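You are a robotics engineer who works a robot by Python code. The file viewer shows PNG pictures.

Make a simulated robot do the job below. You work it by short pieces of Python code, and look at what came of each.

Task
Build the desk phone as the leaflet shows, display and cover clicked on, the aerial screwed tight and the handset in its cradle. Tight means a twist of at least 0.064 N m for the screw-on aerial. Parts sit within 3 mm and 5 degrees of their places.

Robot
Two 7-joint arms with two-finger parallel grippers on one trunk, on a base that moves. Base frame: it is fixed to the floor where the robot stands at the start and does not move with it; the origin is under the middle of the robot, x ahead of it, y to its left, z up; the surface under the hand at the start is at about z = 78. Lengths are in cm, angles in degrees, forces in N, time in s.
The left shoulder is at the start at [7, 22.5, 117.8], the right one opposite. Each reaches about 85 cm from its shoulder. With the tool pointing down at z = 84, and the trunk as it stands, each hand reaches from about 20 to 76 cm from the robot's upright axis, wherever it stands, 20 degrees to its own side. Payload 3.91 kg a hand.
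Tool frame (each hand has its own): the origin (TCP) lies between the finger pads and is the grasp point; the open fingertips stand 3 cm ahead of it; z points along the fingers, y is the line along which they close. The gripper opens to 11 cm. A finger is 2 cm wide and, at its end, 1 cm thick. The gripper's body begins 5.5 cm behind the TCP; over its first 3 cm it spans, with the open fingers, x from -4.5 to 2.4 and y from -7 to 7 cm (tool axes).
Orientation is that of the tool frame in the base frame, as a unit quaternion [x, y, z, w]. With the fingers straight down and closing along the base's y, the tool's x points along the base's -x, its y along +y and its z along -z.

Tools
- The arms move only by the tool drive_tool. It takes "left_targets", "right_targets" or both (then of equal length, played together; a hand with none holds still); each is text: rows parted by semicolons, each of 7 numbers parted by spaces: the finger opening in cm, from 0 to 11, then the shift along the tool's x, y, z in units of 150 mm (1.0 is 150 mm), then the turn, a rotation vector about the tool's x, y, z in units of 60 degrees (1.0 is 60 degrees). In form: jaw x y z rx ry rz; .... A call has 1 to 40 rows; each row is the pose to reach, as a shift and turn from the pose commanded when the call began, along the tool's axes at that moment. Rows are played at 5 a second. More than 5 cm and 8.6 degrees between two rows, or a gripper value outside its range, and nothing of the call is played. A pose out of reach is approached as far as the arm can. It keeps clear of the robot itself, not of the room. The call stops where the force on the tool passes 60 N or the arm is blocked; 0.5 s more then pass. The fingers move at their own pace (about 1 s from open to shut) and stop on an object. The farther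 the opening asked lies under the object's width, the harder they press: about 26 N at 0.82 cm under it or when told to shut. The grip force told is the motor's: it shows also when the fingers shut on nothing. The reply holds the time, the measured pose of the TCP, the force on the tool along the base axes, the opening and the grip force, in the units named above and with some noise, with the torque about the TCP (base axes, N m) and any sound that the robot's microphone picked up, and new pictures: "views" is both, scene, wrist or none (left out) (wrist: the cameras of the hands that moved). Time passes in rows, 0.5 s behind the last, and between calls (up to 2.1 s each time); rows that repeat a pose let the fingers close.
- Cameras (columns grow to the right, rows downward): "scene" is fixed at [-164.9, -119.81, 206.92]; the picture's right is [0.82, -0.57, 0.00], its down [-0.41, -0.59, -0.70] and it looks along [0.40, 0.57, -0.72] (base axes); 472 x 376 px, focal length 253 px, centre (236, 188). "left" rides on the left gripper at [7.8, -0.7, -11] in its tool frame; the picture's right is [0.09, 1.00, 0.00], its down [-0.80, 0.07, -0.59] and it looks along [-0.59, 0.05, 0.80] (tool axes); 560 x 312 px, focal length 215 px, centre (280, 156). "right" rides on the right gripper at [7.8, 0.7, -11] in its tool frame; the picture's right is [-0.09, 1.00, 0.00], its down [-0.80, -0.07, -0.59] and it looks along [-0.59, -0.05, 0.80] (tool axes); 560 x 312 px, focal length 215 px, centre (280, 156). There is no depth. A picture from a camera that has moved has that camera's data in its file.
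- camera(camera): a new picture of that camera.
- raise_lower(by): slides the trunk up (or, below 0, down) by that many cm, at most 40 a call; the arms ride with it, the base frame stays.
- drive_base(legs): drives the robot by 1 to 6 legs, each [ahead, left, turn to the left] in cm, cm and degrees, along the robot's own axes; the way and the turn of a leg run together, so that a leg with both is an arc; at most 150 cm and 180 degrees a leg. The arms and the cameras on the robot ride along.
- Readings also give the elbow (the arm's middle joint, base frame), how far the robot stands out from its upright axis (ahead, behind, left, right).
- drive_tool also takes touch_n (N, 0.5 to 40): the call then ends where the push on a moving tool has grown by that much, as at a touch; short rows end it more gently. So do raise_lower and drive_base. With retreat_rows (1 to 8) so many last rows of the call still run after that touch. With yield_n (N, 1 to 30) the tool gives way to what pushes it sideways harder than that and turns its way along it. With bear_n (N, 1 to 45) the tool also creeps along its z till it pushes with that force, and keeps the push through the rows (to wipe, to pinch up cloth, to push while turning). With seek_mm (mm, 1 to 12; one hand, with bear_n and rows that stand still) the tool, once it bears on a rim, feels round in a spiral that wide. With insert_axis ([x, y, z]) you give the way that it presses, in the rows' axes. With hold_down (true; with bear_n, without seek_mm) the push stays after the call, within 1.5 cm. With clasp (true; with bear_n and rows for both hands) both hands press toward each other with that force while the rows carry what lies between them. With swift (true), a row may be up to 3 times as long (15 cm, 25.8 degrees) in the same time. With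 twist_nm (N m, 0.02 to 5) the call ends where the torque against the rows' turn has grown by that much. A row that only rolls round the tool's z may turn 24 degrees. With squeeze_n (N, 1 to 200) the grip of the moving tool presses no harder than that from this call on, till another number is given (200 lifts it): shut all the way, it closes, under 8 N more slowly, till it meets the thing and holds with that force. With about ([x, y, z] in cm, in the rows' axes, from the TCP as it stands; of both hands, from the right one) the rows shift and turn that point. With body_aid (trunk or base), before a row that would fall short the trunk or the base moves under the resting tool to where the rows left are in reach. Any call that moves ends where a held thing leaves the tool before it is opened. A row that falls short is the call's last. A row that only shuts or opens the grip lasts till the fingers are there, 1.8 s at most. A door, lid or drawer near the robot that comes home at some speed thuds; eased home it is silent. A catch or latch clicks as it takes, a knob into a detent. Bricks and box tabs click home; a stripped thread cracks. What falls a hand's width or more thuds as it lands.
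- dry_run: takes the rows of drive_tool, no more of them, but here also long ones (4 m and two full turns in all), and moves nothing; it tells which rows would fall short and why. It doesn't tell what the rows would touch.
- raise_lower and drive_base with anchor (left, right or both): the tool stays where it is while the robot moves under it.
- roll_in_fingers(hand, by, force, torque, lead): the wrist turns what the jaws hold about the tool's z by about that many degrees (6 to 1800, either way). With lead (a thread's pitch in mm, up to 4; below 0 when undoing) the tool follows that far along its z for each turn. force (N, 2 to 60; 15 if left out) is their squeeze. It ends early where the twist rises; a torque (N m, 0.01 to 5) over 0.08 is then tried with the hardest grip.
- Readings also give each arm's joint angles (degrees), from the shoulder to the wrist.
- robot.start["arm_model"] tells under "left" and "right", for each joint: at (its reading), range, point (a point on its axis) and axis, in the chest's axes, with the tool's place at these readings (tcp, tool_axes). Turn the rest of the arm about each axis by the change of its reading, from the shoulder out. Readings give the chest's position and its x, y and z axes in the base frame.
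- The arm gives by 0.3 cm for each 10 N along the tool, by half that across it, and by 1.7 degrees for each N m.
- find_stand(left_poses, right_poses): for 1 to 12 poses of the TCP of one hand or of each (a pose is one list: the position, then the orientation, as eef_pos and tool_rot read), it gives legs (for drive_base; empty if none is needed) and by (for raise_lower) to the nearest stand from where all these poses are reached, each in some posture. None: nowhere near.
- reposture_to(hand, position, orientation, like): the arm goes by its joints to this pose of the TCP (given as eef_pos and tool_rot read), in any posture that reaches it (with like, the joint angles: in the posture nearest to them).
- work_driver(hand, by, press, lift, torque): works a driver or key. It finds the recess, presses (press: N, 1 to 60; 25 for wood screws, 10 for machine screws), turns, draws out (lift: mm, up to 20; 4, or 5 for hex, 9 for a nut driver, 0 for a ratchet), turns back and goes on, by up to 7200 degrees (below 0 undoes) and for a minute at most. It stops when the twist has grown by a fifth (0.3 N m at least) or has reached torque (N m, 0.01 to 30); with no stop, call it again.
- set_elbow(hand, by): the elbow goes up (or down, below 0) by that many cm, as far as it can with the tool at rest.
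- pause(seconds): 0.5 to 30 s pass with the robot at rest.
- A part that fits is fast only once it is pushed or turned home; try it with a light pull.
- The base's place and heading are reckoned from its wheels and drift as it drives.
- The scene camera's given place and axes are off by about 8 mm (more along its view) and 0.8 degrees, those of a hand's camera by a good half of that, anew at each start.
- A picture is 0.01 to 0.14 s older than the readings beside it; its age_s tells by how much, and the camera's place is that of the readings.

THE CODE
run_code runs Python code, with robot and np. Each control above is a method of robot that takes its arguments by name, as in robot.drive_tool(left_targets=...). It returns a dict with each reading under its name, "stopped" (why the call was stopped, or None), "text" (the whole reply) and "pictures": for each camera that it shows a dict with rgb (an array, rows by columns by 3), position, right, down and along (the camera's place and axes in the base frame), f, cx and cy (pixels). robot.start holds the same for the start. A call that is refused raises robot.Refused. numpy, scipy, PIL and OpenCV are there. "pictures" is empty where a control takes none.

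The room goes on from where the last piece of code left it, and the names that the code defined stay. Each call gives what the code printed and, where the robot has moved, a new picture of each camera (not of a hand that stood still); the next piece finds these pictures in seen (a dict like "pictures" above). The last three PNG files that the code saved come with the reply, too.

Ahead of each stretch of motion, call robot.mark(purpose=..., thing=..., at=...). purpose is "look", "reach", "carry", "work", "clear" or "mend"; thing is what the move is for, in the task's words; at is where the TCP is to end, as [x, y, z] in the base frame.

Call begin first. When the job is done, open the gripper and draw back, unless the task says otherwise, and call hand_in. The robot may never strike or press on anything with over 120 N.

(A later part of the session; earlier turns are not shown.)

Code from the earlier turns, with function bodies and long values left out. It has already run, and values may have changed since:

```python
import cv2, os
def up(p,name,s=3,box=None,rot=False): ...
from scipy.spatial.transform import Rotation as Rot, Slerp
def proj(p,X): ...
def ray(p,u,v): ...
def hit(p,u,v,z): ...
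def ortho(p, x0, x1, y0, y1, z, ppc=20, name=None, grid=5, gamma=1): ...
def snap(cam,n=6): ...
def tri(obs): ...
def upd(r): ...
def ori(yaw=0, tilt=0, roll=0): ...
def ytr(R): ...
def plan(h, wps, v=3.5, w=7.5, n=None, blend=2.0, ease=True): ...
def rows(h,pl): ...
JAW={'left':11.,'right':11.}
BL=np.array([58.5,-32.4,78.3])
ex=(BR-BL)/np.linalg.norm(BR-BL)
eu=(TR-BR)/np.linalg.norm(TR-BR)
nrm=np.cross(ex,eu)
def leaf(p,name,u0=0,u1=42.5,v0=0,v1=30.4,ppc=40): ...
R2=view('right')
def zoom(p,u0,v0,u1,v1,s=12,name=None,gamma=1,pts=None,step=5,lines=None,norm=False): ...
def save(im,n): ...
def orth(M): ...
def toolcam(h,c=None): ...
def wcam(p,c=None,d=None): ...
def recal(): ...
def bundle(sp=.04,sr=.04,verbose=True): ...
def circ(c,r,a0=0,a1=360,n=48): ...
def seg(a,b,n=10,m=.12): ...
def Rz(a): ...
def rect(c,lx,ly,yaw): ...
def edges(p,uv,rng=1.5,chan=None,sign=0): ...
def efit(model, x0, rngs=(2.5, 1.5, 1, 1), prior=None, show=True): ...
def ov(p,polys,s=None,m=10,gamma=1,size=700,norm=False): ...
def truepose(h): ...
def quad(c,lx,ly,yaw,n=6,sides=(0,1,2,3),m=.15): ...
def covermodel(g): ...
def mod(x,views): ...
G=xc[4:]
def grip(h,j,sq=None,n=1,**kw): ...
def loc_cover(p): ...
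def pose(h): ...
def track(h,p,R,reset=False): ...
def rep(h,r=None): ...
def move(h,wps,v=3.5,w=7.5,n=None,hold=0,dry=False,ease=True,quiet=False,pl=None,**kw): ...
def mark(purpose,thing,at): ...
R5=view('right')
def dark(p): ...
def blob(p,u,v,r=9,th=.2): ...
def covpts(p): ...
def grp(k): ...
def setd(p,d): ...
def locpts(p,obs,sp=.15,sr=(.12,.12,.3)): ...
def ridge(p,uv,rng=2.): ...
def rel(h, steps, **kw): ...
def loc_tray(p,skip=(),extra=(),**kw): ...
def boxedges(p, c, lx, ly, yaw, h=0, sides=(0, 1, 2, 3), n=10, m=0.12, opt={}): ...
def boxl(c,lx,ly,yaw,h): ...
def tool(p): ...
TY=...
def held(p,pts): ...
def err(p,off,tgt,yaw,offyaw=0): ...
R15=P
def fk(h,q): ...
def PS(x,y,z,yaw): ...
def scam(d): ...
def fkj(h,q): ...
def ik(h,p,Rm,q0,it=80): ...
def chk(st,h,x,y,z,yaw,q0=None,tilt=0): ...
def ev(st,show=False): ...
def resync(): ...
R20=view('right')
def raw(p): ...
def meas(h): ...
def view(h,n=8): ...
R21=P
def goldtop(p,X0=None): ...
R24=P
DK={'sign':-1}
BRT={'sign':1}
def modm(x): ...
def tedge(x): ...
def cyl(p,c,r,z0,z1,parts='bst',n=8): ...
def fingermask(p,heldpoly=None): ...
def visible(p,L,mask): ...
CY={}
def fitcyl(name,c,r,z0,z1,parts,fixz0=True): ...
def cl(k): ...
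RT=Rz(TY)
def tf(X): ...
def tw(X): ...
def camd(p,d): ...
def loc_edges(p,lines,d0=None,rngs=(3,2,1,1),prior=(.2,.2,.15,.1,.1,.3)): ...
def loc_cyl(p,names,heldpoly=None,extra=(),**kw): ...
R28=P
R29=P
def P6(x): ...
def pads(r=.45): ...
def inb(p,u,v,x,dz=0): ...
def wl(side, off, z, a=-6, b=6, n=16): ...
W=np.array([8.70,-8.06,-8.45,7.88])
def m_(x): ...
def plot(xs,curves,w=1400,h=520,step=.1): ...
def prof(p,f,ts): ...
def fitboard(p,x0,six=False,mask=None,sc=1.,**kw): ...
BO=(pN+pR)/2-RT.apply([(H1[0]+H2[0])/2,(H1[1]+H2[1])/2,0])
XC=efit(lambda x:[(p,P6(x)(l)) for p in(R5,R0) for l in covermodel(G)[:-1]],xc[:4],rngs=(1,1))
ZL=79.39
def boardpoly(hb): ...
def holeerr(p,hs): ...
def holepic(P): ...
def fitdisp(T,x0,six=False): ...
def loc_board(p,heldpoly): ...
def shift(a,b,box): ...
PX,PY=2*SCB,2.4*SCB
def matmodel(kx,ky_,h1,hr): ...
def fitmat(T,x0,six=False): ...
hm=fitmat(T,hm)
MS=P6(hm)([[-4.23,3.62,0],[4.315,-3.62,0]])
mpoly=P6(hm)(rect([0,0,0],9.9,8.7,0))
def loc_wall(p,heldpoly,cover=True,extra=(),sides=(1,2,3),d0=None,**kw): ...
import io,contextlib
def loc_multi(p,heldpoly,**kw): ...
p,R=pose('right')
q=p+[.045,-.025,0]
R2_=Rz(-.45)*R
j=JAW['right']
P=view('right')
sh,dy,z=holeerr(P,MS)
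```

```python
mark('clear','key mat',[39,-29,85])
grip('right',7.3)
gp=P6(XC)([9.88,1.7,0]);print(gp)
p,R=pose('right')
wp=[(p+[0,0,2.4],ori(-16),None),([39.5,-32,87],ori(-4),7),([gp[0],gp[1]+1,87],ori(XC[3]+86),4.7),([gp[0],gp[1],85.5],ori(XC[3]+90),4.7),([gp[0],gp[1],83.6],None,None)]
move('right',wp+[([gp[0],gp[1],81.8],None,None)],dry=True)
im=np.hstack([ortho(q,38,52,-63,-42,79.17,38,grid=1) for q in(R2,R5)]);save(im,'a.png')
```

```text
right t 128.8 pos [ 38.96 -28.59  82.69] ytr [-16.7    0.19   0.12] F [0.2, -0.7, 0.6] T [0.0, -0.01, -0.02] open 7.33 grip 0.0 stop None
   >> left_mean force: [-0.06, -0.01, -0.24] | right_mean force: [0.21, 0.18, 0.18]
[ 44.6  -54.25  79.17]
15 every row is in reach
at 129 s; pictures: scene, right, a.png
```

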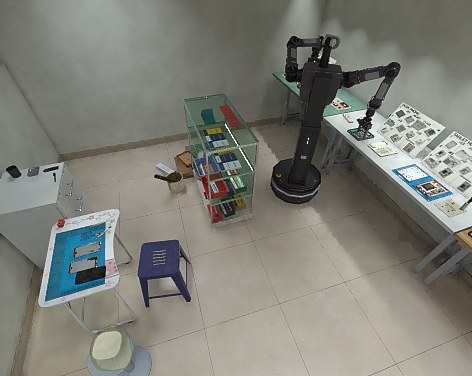

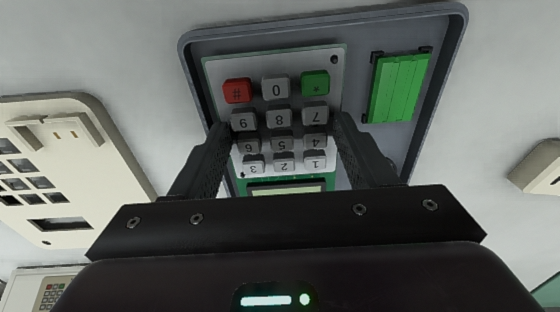

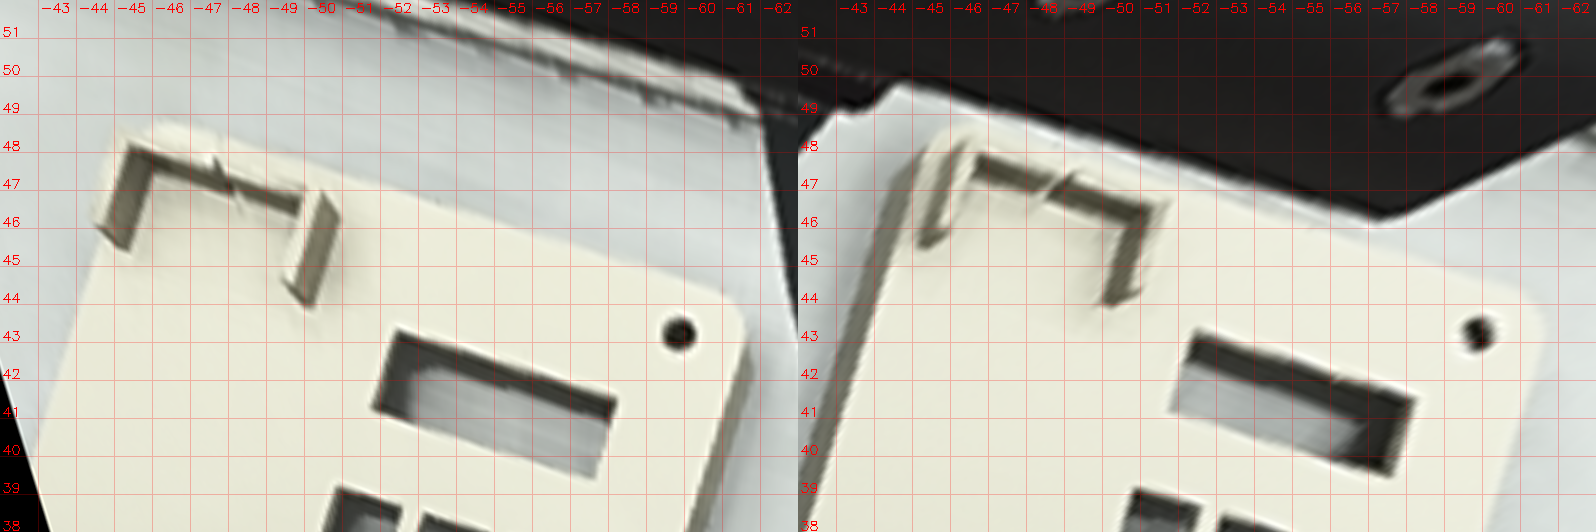

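```python
r=move('right',[(p+[0,0,2.4],ori(-16),None),([40,-35,87],ori(6),6.6)])
P=view('right');R55=P;loc_multi(P,None);xk=fitmat(P,[BO[0],BO[1],79.47,TY],True)
up(P,'a.png',3,rot=True)
mark('reach','cover',[gp[0],gp[1],81.8])
r=move('right',wp[2:])
P=view('right');R56=P
def fitcov(p,x0,mask,six=False,**kw):
    ls=[l for l in covermodel(G) if visible(p,P6(x0)(l),mask)]
    return efit(lambda x:[(p,P6(x)(l),DK if len(l)!=16 else BRT) for l in ls],list(x0)+[0,0]*(six and len(x0)==4),rngs=(3.5,2,1,1),**kw)
x=fitcov(P,XC,fingermask(P));e=P6(x)([9.88,1.7,0])-P['tt'];dy=x[3]+90-ytr(P['Rt'])[0];print(e,dy)
up(P,'b.png',3,rot=True)
```

```text
right t 130.2 pos [ 40.24 -34.99  87.06] ytr [ 5.99  0.28 -0.1 ] F [-0.6, -0.4, 0.9] T [-0.02, 0.01, 0.01] open 6.64 grip 0.1 stop None
view right 55 tt [ 40.24 -34.99  87.06] ytr [ 6.02  0.22 -0.06] cmd [ 40.12 -35.    87.03] [ 6.    0.09 -0.03] joints [29.8, 136.5, -119.5, 122.5, -7.7, 6.8, 105.5]
[0.21, 0.21, 0.21] fit [-0.182, -0.127, -0.1, 0.003, -0.239, 0.433] rms 0.21 n 254
  tt [ 40.04 -35.13  86.98] [ 6.45  0.46 -0.09]

fit [38.714, -28.602, 79.381, -15.748, 0.012, 3.492] rms 0.27 n 90
right t 133.2 pos [ 44.56 -54.5   83.53] ytr [72.6  -0.31 -0.05] F [-0.1, 0.1, 0.5] T [0.01, 0.02, -0.03] open 4.64 grip 0.0 stop None
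view right 56 tt [ 44.56 -54.5   83.53] ytr [72.55 -0.31 -0.04] cmd [ 44.59 -54.33  83.58] [72.65 -0.08 -0.01] joints [38.4, 112.9, -146.1, 75.4, 17.2, 31.5, 50.8]
fit [34.705, -52.971, 79.051, -17.484] rms 0.19 n 215
[ 0.08  0.19 -4.48] -0.03016231113966228
at 133 s; pictures: scene, right, a.png, b.png
```

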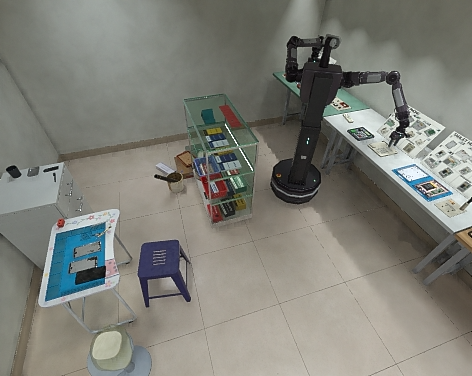

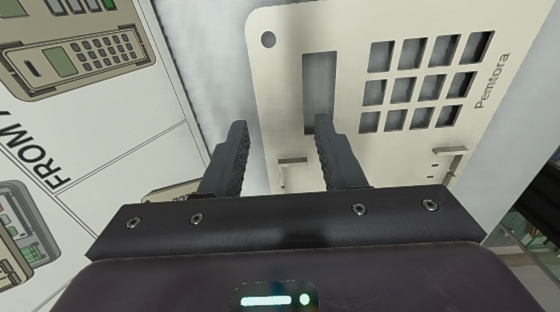

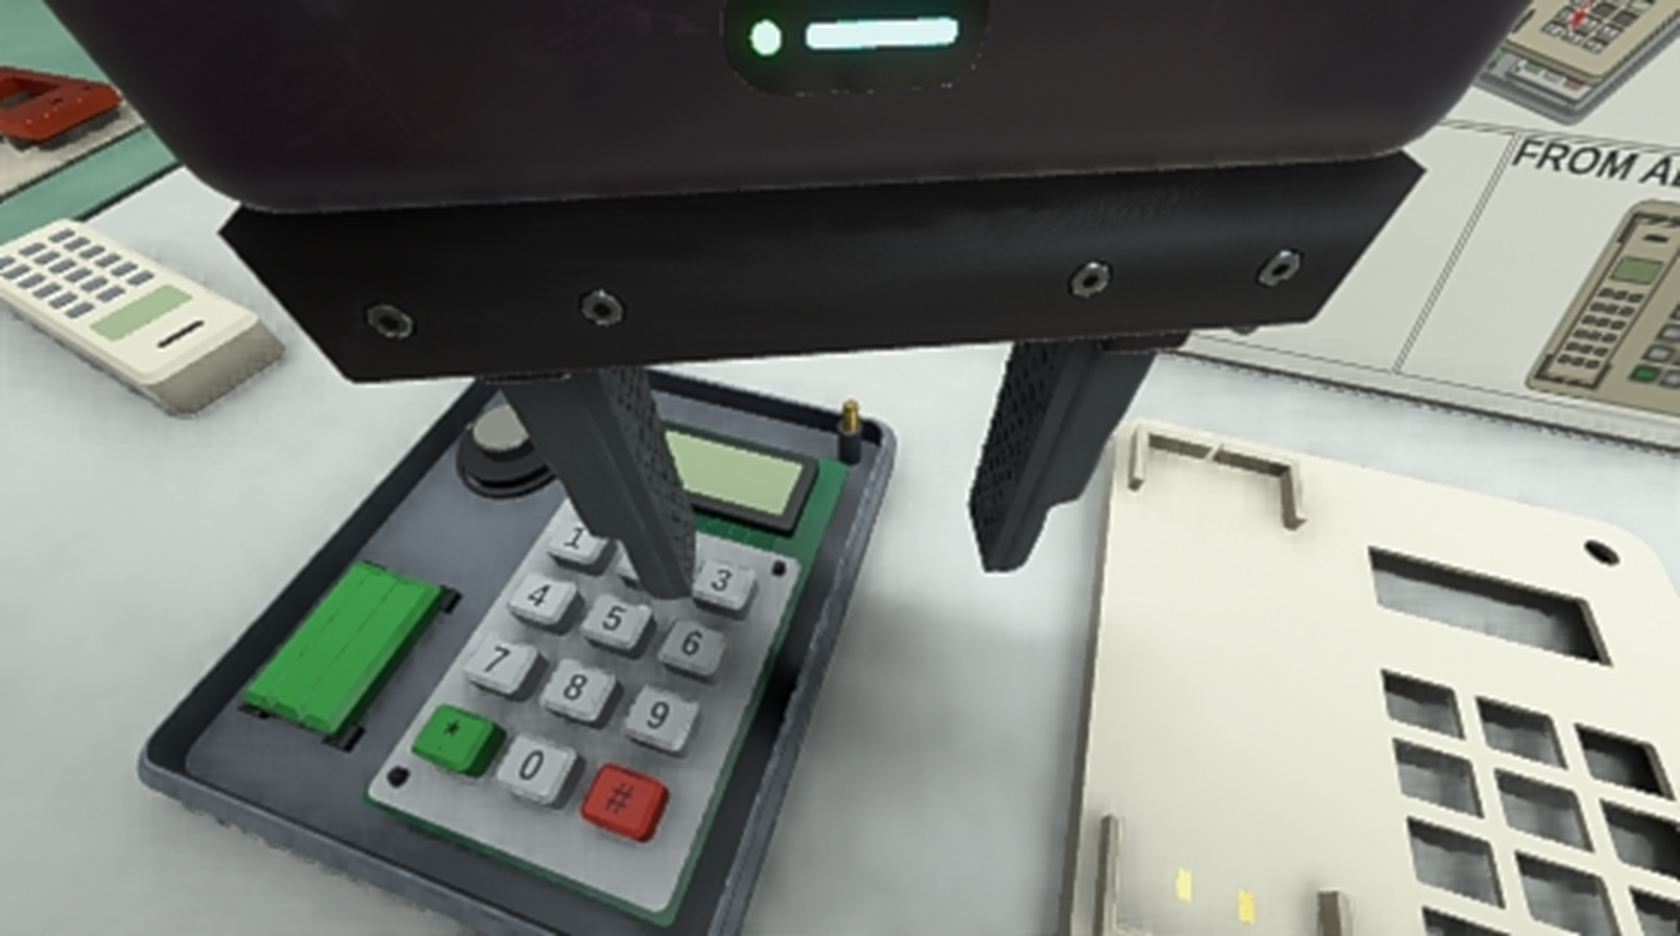

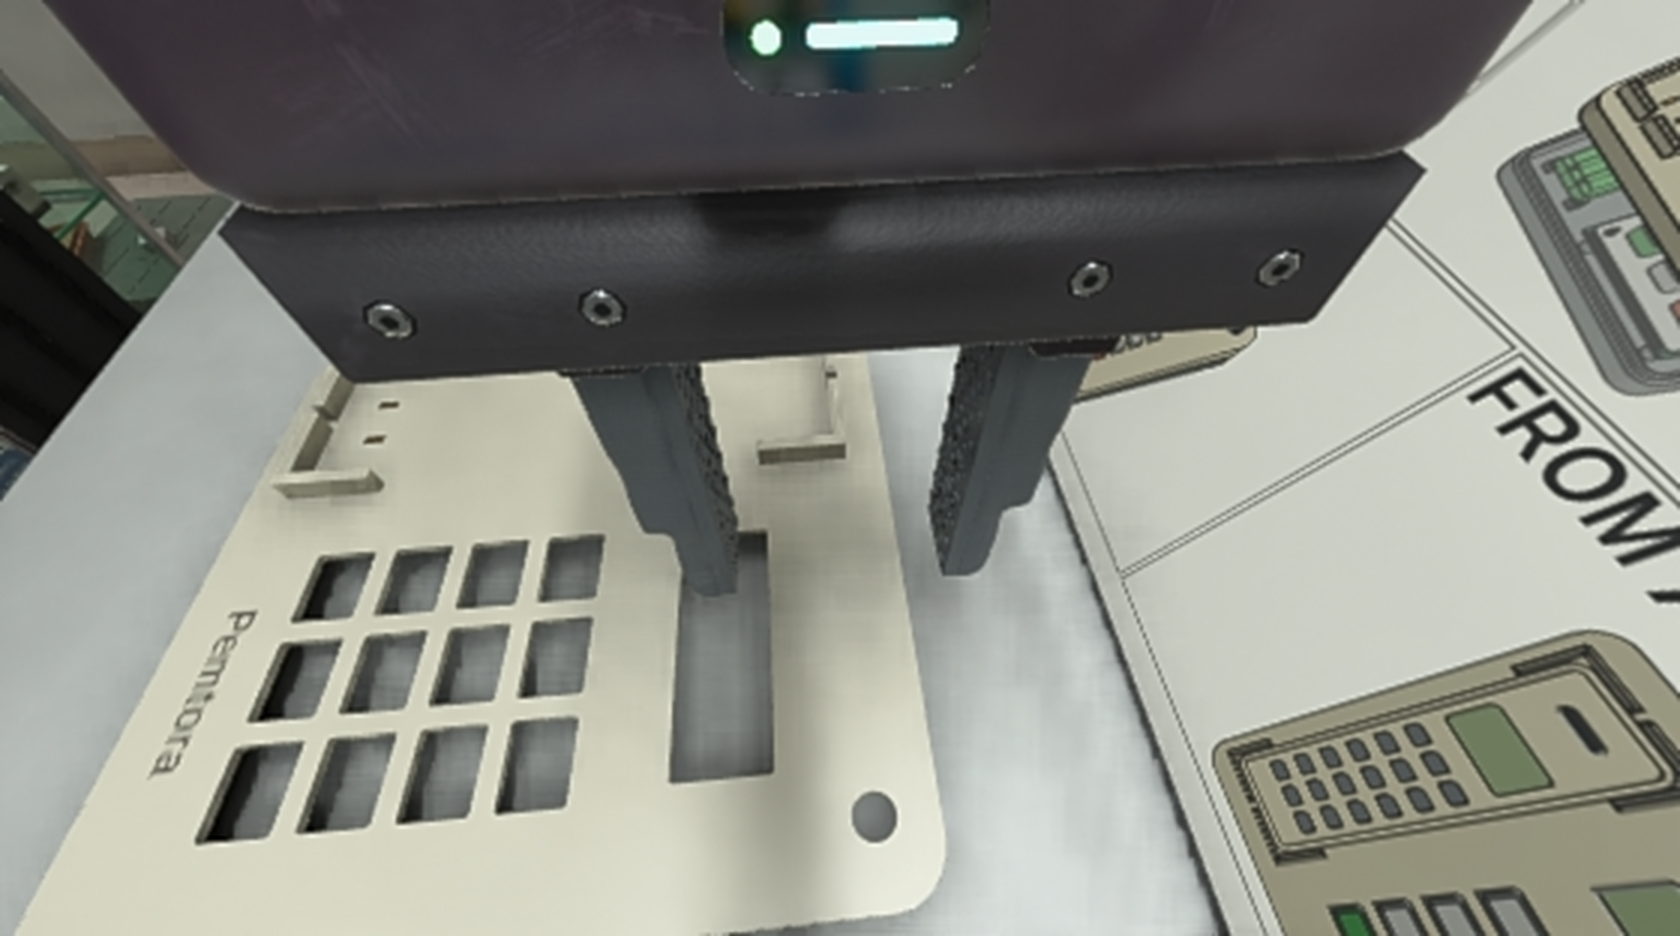

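```python
def cov2(g):
    kx,ky_,wx,wlx,wly,hx,hy,hr,xf,yr,xn=g
    L=[(l,DK) for l in covermodel([PX,PY,kx,ky_,wx,0,wlx,wly,hx,hy,hr])[:48]]
    q=rect([wx,0,0],wlx,wly,0);L+=[(seg(q[0]*.6+q[1]*.4,q[1],8),DK),(seg(q[1],q[2],8),DK),(seg(q[2],q[2]*.5+q[3]*.5,8),DK)]
    L.append((circ([hx,hy,0],hr,360,0,n=24),DK))
    L+=[(seg([xf,0,0],[xf,-4,0],12,0),BRT),(seg([10,yr,0],[8,yr,0],8,0),BRT),(seg([xn,-3,0],[xn,5,0],12,0),BRT)]
    return L
g0=[1.49,1.9,7.04,2.25,6.2,10.25,-4.13,.41,11.62,-5.8,-6.4]
xg=efit(lambda x:[(P,P6(x[:6])(l),o) for l,o in cov2(x[6:])],np.r_[x[:2],x[2]-.1,x[3],0,0,g0],rngs=(3,2,1,1))
G2=xg[6:];xcv=xg[:6]
save(ov(P,[P6(xcv)(l) for l,o in cov2(G2)],size=1600,m=3)[350:1250],'a.png')
print('tray outer rel. grid centre',W[0]+.475+2.51,W[1]-.475+2.93,W[2]-.475+2.51,W[3]+.475+2.93,'stud',tf([*CY['stud'][:2],0])-tf(BO))
```

```text
fit [34.633, -52.887, 78.903, -17.502, -0.134, -0.043, 1.505, 1.903, 7.053, 2.31, 6.216, 10.262, -4.12, 0.477, 11.674, -5.835, -6.46] rms 0.15 n 268
tray outer rel. grid centre 11.625170076645476 -5.828836154047194 -6.422970569518304 11.227384813002416 stud [10.22 -4.14  0.  ]
at 133 s; pictures: a.png
```

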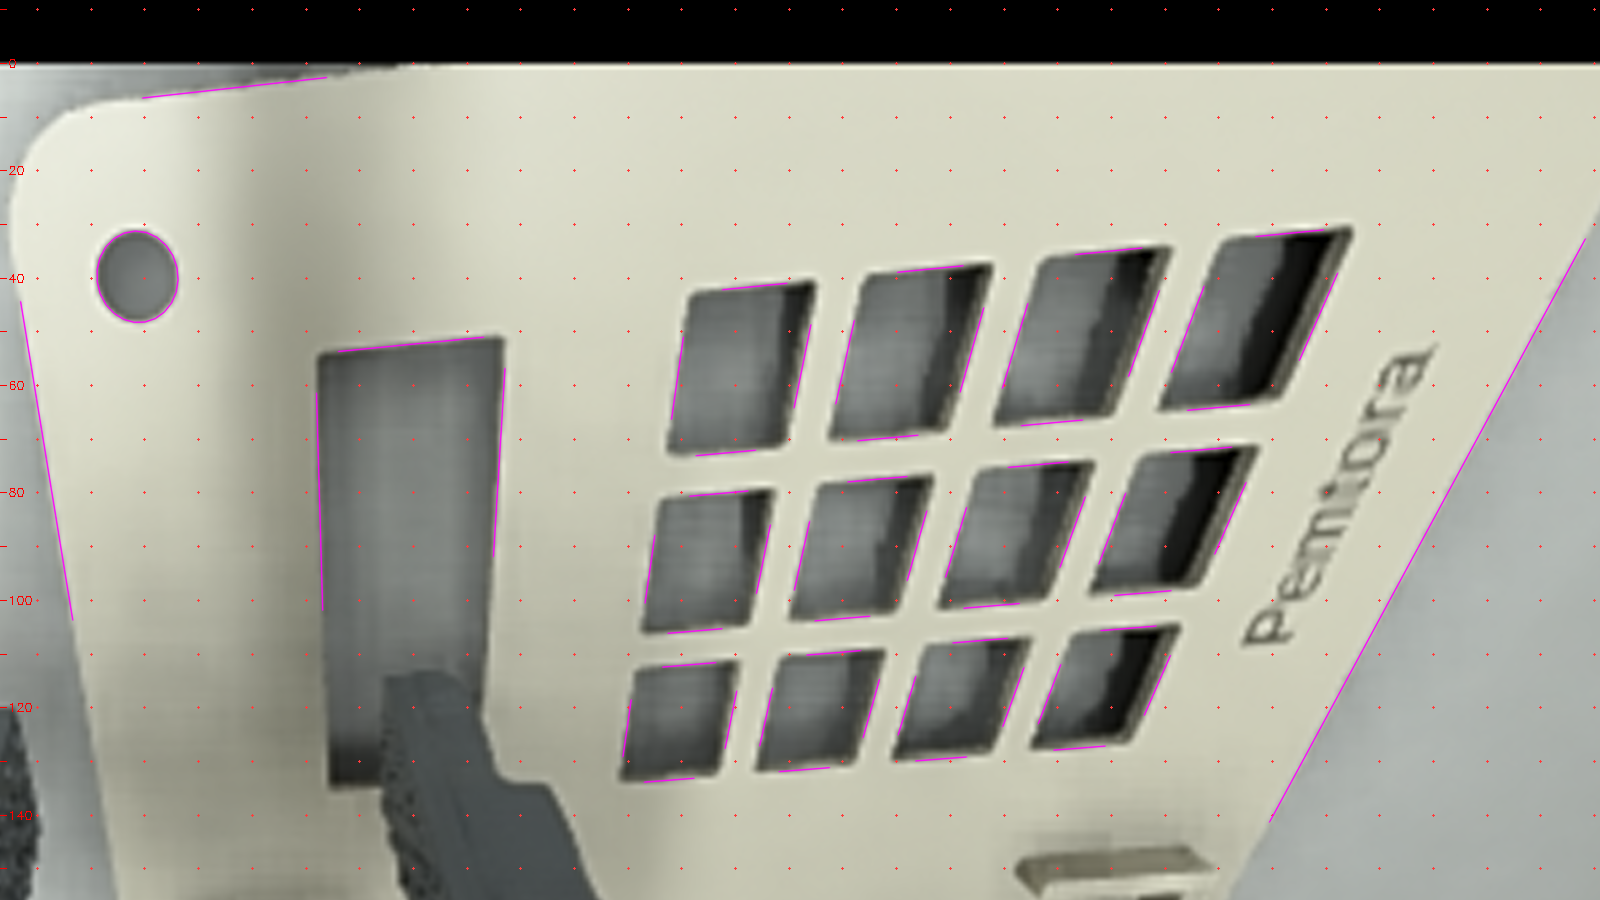

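```python
e=P6(xcv)([9.94,1.65,0])-P['tt'];dy=xcv[3]+90-ytr(P['Rt'])[0];print(e,dy)
r=rel('right',[(e[0]*.8,e[1]*.7,-1.0,dy),(e[0]*.8,e[1]*.7,e[2]+2.65,dy)],v=.35,touch_n=4)
SC2=.997
def fitcov2(T,x0,mask,six=True):
    ls=[(l*SC2,o) for l,o in cov2(G2)[:-3] if visible(T,P6(x0)(l),mask)]
    return efit(lambda x:[(T,P6(x)(l),{}) for l,o in ls],list(x0)+[0,0]*int(six and len(x0)==4),rngs=(3,2,1,1))
P=view('right');hc=fitcov2(tool(P),[-1.65,9.92,-2.6,-90],fingermask(P));print(P6(hc)([9.92,1.65,0]))
if not r['stopped']:
    grip('right',0,200)
    P=view('right');R58=P;hc=fitcov2(tool(P),hc,fingermask(P));print(P6(hc)([9.92,1.65,0]))
```

```text
[ 0.05  0.2  -4.6 ] -0.04731783371697418
right t 135.0 pos [ 44.51 -54.02  81.76] ytr [72.6  -0.27  0.  ] F [-0.7, 0.2, 0.1] T [-0.03, 0.0, 0.03] open 4.64 grip 0.0 stop None
view right 57 tt [ 44.51 -54.02  81.76] ytr [72.56 -0.22  0.06] cmd [ 44.6  -54.15  81.66] [72.6  -0.12 -0.01] joints [53.7, 118.4, -146.1, 74.7, -1.2, 31.4, 37.1]
fit [-1.823, 9.856, -2.66, -90.052, -0.007, 0.309] rms 0.15 n 239
[-0.18 -0.07 -2.65]
right t 136.2 pos [ 44.6  -54.11  81.73] ytr [72.58  0.   -0.  ] F [0.6, -0.1, 0.5] T [-0.07, -0.11, -0.01] open 3.39 grip 25.7 stop None
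   >> left_mean force: [-0.06, 0.18, -0.05] | right_mean force: [0.05, -0.06, 0.06]
view right 58 tt [ 44.6  -54.11  81.73] ytr [72.51  0.01 -0.  ] cmd [ 44.6  -54.15  81.66] [72.6  -0.12 -0.01] joints [54.0, 118.4, -146.4, 74.3, -1.1, 31.8, 37.2]
fit [-1.784, 9.911, -2.673, -90.086, -0.046, 0.119] rms 0.14 n 239
[-0.15 -0.01 -2.66]
at 136 s; pictures: scene, right
```

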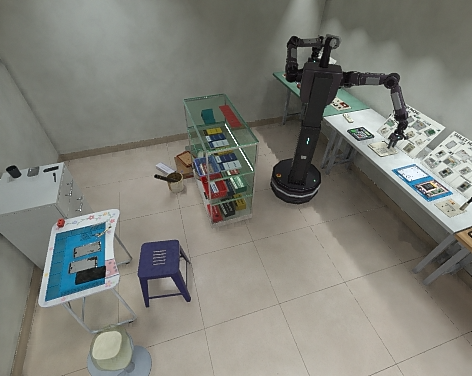

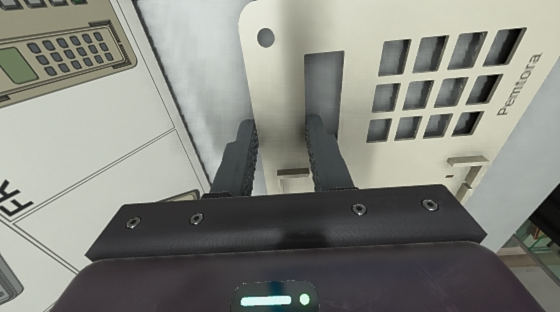

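```python
CO=tw([(W[0]+W[2])/2-(G2[8]+G2[10])/2*SC2,-2.935,0]);print(CO,tf(CO))
tg=CO+RT.apply([9.91,1.79,0])
mark('carry','cover',[tg[0],tg[1],82.9])
r=rel('right',[(0,0,4.3)],v=1.3)
P=view('right',4);hc=fitcov2(tool(P),hc,fingermask(P));print(P6(hc)([9.92,1.65,0]))
if abs(hc[4])<2.5 and abs(hc[5])<2.5:
    r=move('right',[([45,-52,87],None,None),([tg[0],tg[1]-1.5,87],ori(TY+90-.3),None),([tg[0]+.1,tg[1]+.08,86.6],None,None),([tg[0]+.1,tg[1]+.08,85.6],None,None)],v=2.2)
    P=view('right');R60=P
    up(P,'a.png',3,rot=True)
```

```text
[ 38.78 -28.63   0.  ] [-2.51 -2.94  0.  ]
right t 137.5 pos [ 44.71 -54.09  86.08] ytr [72.58 -0.08  0.06] F [0.5, 0.1, -0.8] T [-0.02, -0.07, -0.02] open 3.39 grip 25.9 stop None
view right 59 tt [ 44.71 -54.09  86.08] ytr [72.51 -0.06  0.04] cmd [ 44.62 -54.14  85.98] [72.6  -0.11  0.  ] joints [43.7, 123.3, -136.3, 79.5, -2.6, 33.7, 36.2]
fit [-1.79, 9.907, -2.665, -90.081, -0.026, 0.158] rms 0.19 n 235
[-0.15 -0.02 -2.66]
right t 140.8 pos [ 48.97 -29.48  85.61] ytr [73.45  0.1  -0.24] F [-0.5, 0.2, -2.0] T [-0.01, -0.04, 0.03] open 3.39 grip 25.9 stop None
view right 60 tt [ 48.97 -29.48  85.61] ytr [73.43  0.09 -0.25] cmd [ 48.91 -29.55  85.6 ] [73.67  0.02 -0.04] joints [29.2, 128.3, -101.2, 119.9, -19.8, 4.8, 51.0]
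at 141 s; pictures: scene, right, a.png
```

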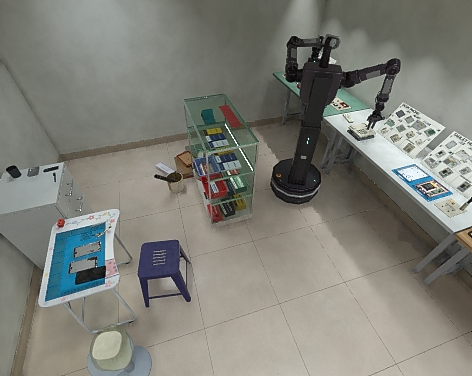

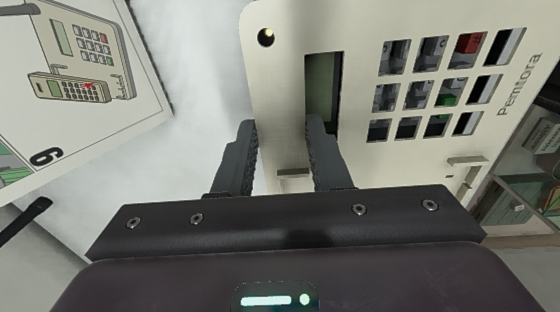

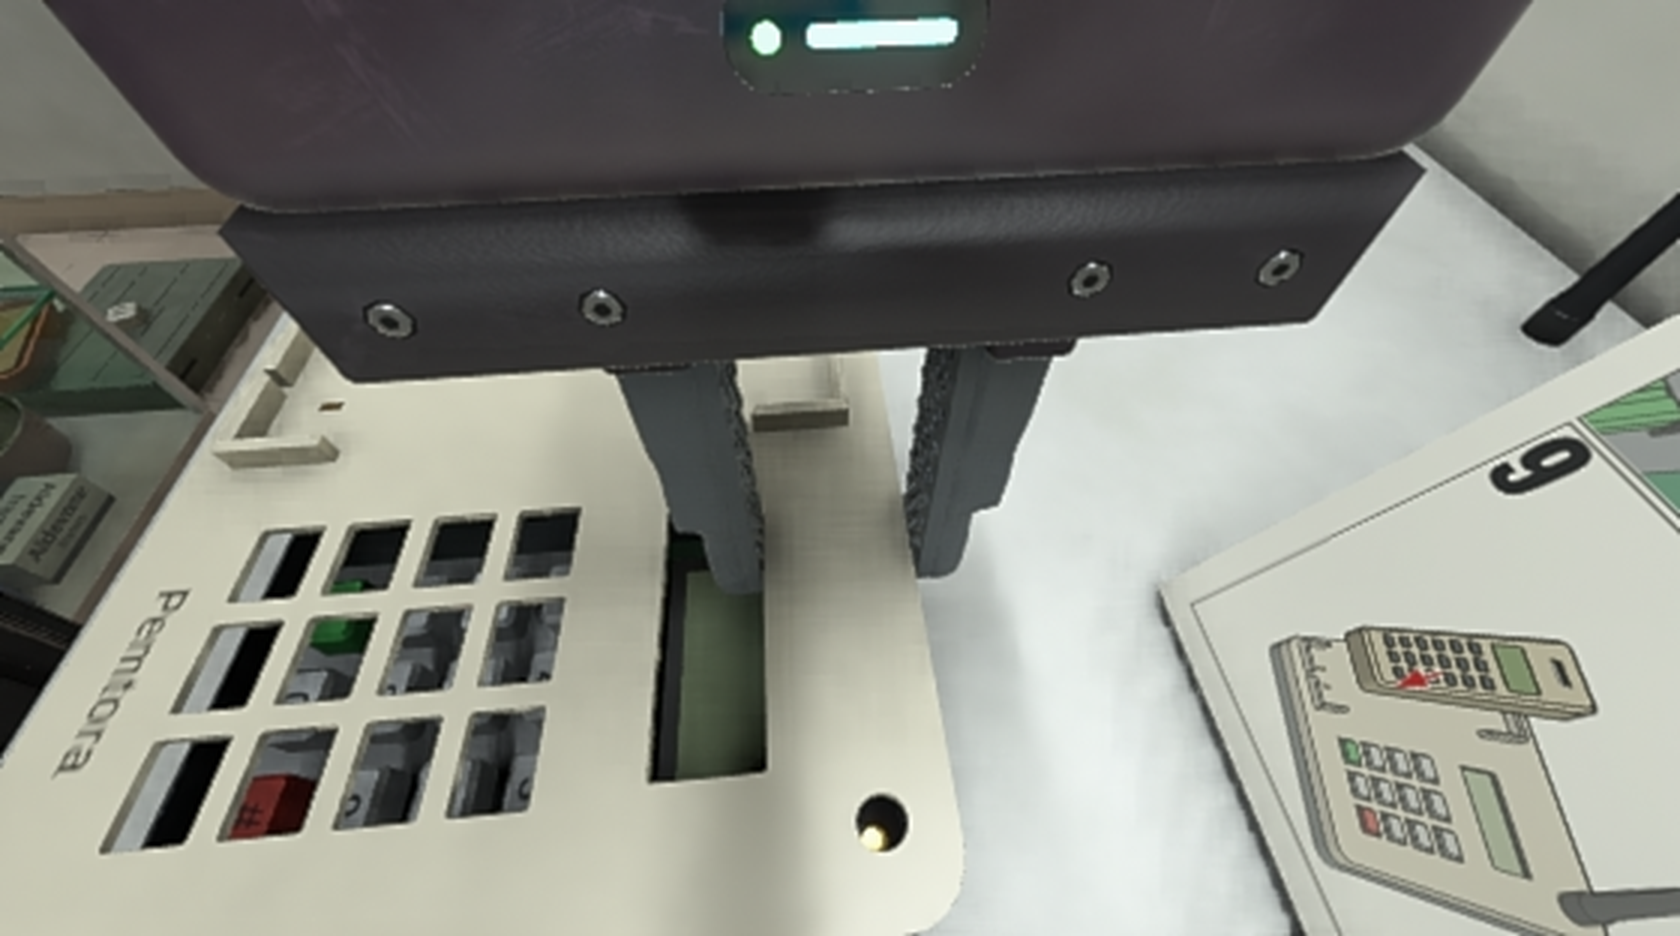

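```python
def leafimg(p,u0=-1,u1=14,v0=-1,v1=13,ppc=24):
    us=u0+(np.arange(int((u1-u0)*ppc)))/ppc;vs=v0+(np.arange(int((v1-v0)*ppc)))/ppc
    Xg=BL+vs[:,None,None]*eu+us[None,:,None]*ex;uv=proj(p,Xg).astype(np.float32)-.5
    im=cv2.remap(np.asarray(p['rgb'],np.float32).mean(-1),uv[...,0],uv[...,1],cv2.INTER_CUBIC)
    ok=cv2.remap(1-fingermask(p),uv[...,0],uv[...,1],cv2.INTER_NEAREST)
    return cv2.GaussianBlur(im,(0,0),1.5),ok,lambda c,r:BL+(v0+r/ppc)*eu+(u0+c/ppc)*ex
refim,refok,f_=leafimg(R20)
fs=cv2.goodFeaturesToTrack(refim,40,.02,18,mask=cv2.erode(refok,np.ones((50,50),np.uint8),borderValue=0),blockSize=11)[:,0].astype(int)
def leafobs(p):
    im,ok,f_=leafimg(p);o={}
    for i,(c,r_) in enumerate(fs):
        if not ok[r_-22:r_+23,c-22:c+23].all(): continue
        try:
            cc,Wm=cv2.findTransformECC(refim[r_-15:r_+16,c-15:c+16].copy(),im,np.array([[1,0,c-15],[0,1,r_-15]],np.float32),cv2.MOTION_TRANSLATION,(3,60,1e-5),None,3)
            if cc>.93:o[i]=proj(p,f_(Wm[0,2]+15,Wm[1,2]+15))
        except cv2.error: pass
    return o
regs=[R20,R21,R28,R29,R24,R15]
for p_ in regs: loc_cyl(p_,list(CY),rect([0,0,-3.2],5.2,2.4,0) if p_['open']<2.5 else None)
LO=[leafobs(p_) for p_ in regs];LX={}
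for i in range(len(fs)):
    o=[(p_,*l[i]) for p_,l in zip(regs,LO) if i in l]
    if len(o)>=4: LX[i]=tri(o)[0]
A=np.array(list(LX.values()));print(len(LX),'off-plane',(A-BL)@nrm)
o=leafobs(R60);locpts(R60,[(LX[i],o[i]) for i in o if i in LX])
hc=fitcov2(tool(R58),hc,fingermask(R58))
def coverr(p):
    c=held(p,P6(hc)([[2.6,2.7,0],[10.23,-4.11,0],[-6.4,2.7,0],[11.6,2.7,0],[2.6,-5.8,0],[2.6,11.2,0]]));yaw=ytr(p['Rt'])[0]+hc[3]
    e=(CO+RT.apply([2.6,2.7,0])-c[0])[:2];dy=TY-yaw;mid=c[0]-p['tt'];sh=e-(Rz(dy).apply(mid)-mid)[:2]
    print('centre err',e,'hole err',CY['stud'][:2]-c[1,:2],'dyaw',round(dy,2),'shift',sh,'z c,near,far,right,left',c[[0,2,3,4,5],2]);return sh,dy,c[0,2]
coverr(R60)
def covpic(P):
    st=circ([*CY['stud'][:2],81.02],.286)
    save(np.hstack([zoom(P,250,20,285,55,20,lines=[proj(P,st)],gamma=.7),zoom(P,410,20,535,145,700/125+1e-6,lines=[proj(P,wl(2,0,ZL,-7,5)),(proj(P,wl(2,.475,79.0,-7,5)),1)],gamma=.7)[:700,:700]]),'a.png')
covpic(R60)
```

```text
['postFR', 'postNR', 'postN', 'postR', 'pinN', 'pinR', 'boss', 'stud']
fit [0.015, 0.001, -0.001, 0.06, 0.009, 0.117] rms 0.21 n 161
  tt [ 42.65 -29.96  86.07] [74.68  0.09  0.12]
['postFR', 'postNR', 'postN', 'postR', 'pinN', 'pinR', 'boss', 'stud']
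fit [-0.015, -0.124, 0.051, 0.048, -0.018, 0.144] rms 0.24 n 168
  tt [ 42.32 -29.76  81.89] [74.14  0.11  0.09]
['postFR', 'postNR', 'postFL', 'postR', 'pinR', 'boss', 'stud']
fit [-0.056, -0.111, -0.029, 0.036, -0.059, -0.007] rms 0.24 n 153
  tt [ 38.37 -28.53  82.1 ] [74.03 -0.09 -0.1 ]
['postFR', 'postNR', 'postFL', 'postR', 'pinR', 'boss', 'stud']
fit [0.001, -0.096, -0.007, 0.05, -0.077, 0.055] rms 0.24 n 155
  tt [ 38.42 -28.54  81.57] [73.94 -0.1  -0.16]
['postFR', 'postNR', 'postFL', 'postN', 'postR', 'pinN', 'pinR', 'boss', 'stud']
fit [-0.229, -0.09, 0.048, 0.024, 0.016, 0.025] rms 0.26 n 176
  tt [ 40.68 -27.49  87.81] [62.18  0.02 -0.15]
['postFR', 'postNR', 'postN', 'postR', 'pinN', 'pinR', 'boss', 'stud']
fit [-0.113, 0.004, 0.033, -0.002, 0.016, 0.076] rms 0.24 n 156
  tt [ 38.78 -29.03  92.03] [50.    0.15  0.25]
2 off-plane [0.65 0.41]
loc n 2 d [-0.03  0.01 -0.14  0.01  0.   -0.12] rms px 0.18 tt [ 48.91 -29.52  85.46] [73.31  0.1  -0.25]
fit [-1.784, 9.911, -2.673, -90.086, -0.046, 0.119] rms 0.14 n 239
centre err [-0.16 -0.2 ] hole err [-0.06 -0.15] dyaw 0.78 shift [-0.12 -0.11] z c,near,far,right,left [82.76 82.72 82.81 82.73 82.79]
at 141 s; pictures: a.png
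```

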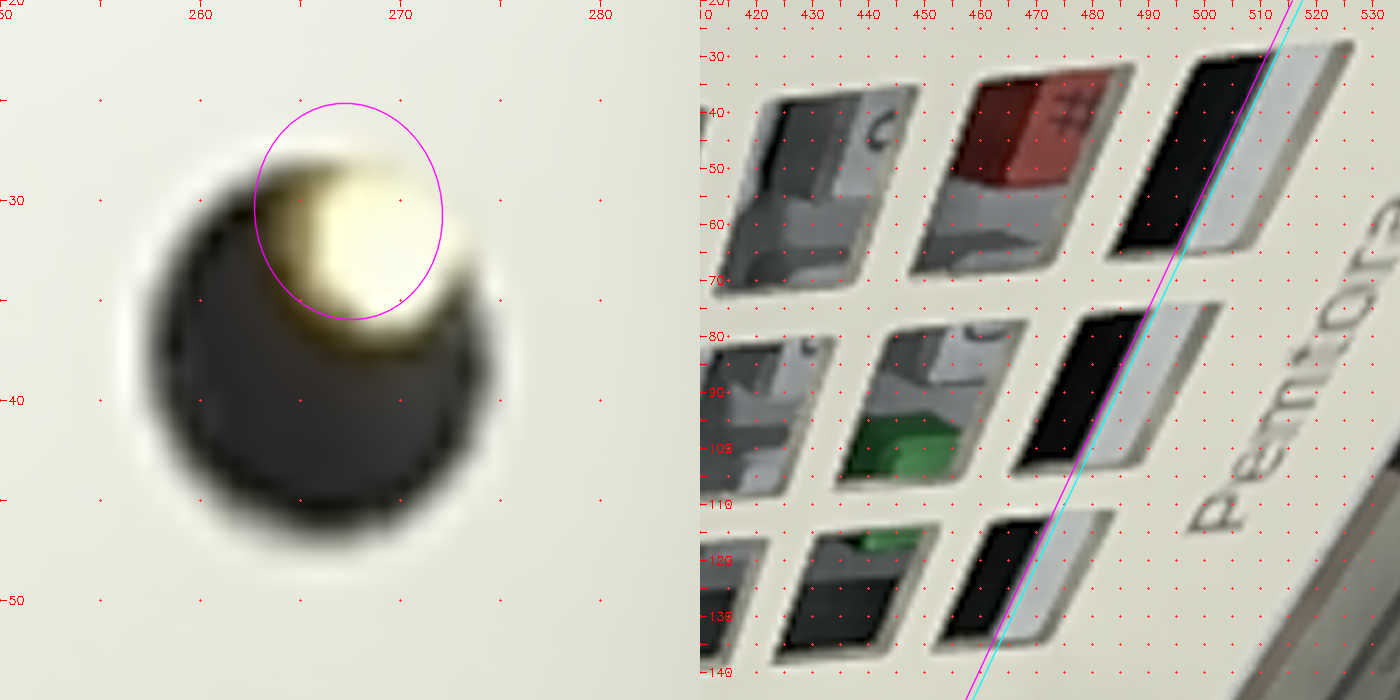

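```python
def loc_under(p):
    T=tool(p);hm_=np.zeros((312*4,560*4),np.uint8)
    for i in range(4):
        for j in range(3):
            a=np.zeros_like(hm_);b=np.zeros_like(hm_)
            for im_,z in((a,0),(b,-.27)):cv2.fillConvexPoly(im_,(proj(T,P6(hc)(rect([(i-1.5)*PX*SC2,(j-1)*PY*SC2,z],1.2,1.65,0)))*4).astype(np.int32),1)
            hm_|=a&b
    cv2.fillConvexPoly(hm_,(proj(T,P6(hc)(circ([10.23,-4.11,0],.4)))*4).astype(np.int32),1)
    cv2.fillConvexPoly(hm_,(proj(T,P6(hc)(rect([7.03,-1.2,0],2.0,3.4,0)))*4).astype(np.int32),1)
    def vis(l):
        uv=(proj(p,l)*4).astype(int);return uv.min()>0 and uv[:,0].max()<2240 and hm_[uv[:,1],uv[:,0]].all()
    L=[(wl(2,.19,ZL,a,a+.4,4),DK) for a in np.arange(-7,5,.5)]+[(circ([*CY['stud'][:2],81.0],.27,a+25,a,4),BRT) for a in range(0,360,30)]
    L=[l for l in L if vis(l[0])];print(len(L));loc_edges(p,L,rngs=(2.5,1.5,1,1),prior=(.3,.3,.1,.08,.08,.6))
setd(R60,[-.1,-.08,-.03,0,0,.3]);loc_under(R60);sh,dy,z=coverr(R60);covpic(R60)
```

```text
15
fit [-0.034, -0.044, 0.03, 0.003, 0.003, 0.849] rms 0.29 n 66
  tt [ 48.9  -29.57  85.62] [74.28  0.09 -0.25]
centre err [-0.1  -0.03] hole err [-0.15 -0.07] dyaw -0.19 shift [-0.11 -0.06] z c,near,far,right,left [82.93 82.88 82.98 82.9  82.96]
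at 141 s; pictures: a.png
```

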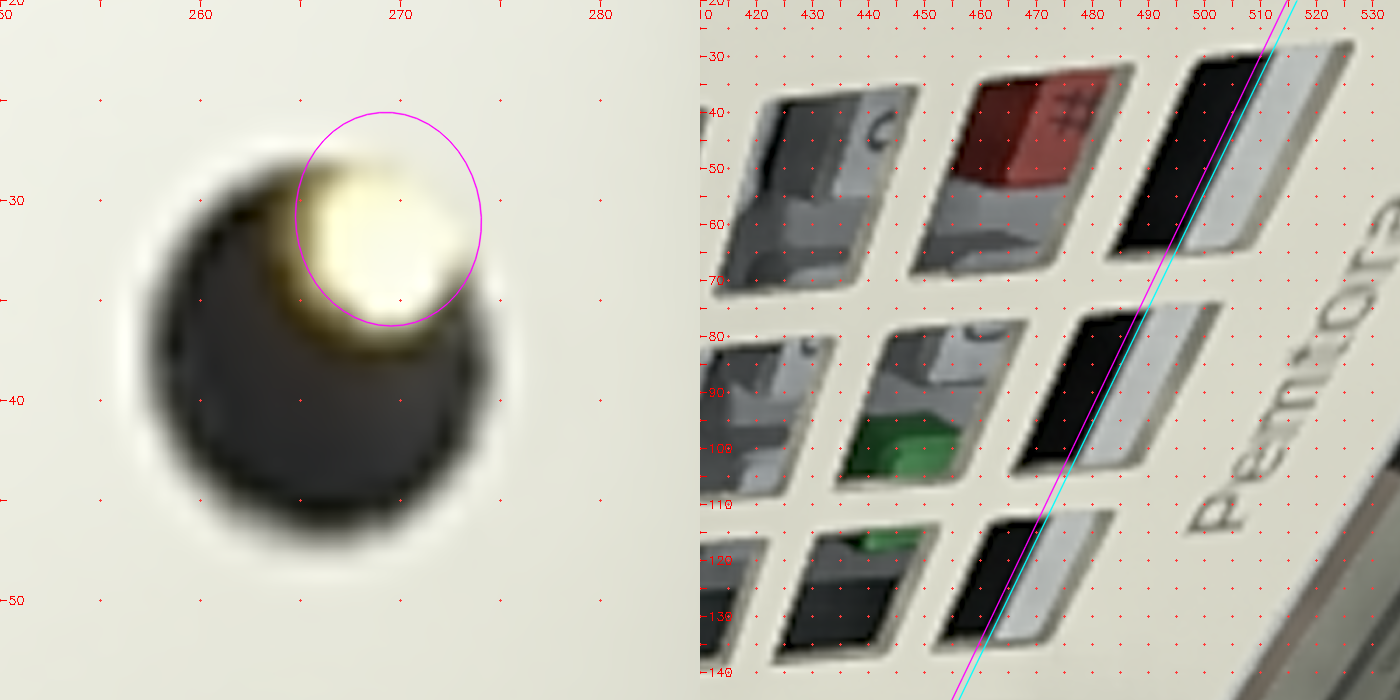

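```python
p,R=pose('right');Q=Rot.from_rotvec(RT.apply([0,np.radians(.2),0]))
r=move('right',[(p+[-.08,-.04,-.8],Q*R,None),(p+[-.08,-.04,-1.9],None,None)],v=.5,touch_n=4)
P=view('right');R61=P
setd(P,np.r_[(P['tcp']-P['tc'])/2+[-.08,-.08,0],0,0,74.1-ytr(P['Rc'])[0]]);sh,dy,z=coverr(P)
zoom(P,235,0,545,160,5.4,'b.png',gamma=.7);covpic(P)
```

```text
right t 142.5 pos [ 48.8  -29.61  83.72] ytr [73.46  0.23  0.2 ] F [1.2, 0.0, -1.0] T [-0.08, -0.06, 0.02] open 3.39 grip 25.6 stop None
view right 61 tt [ 48.8  -29.61  83.72] ytr [73.44  0.32  0.21] cmd [ 48.83 -29.59  83.71] [73.63  0.05  0.17] joints [29.5, 124.8, -103.2, 117.7, -18.2, 3.9, 51.0]
centre err [0.08 0.04] hole err [0.06 0.03] dyaw -0.01 shift [0.08 0.04] z c,near,far,right,left [81.09 81.11 81.06 81.02 81.15]
at 142 s; pictures: scene, right, b.png, a.png
```

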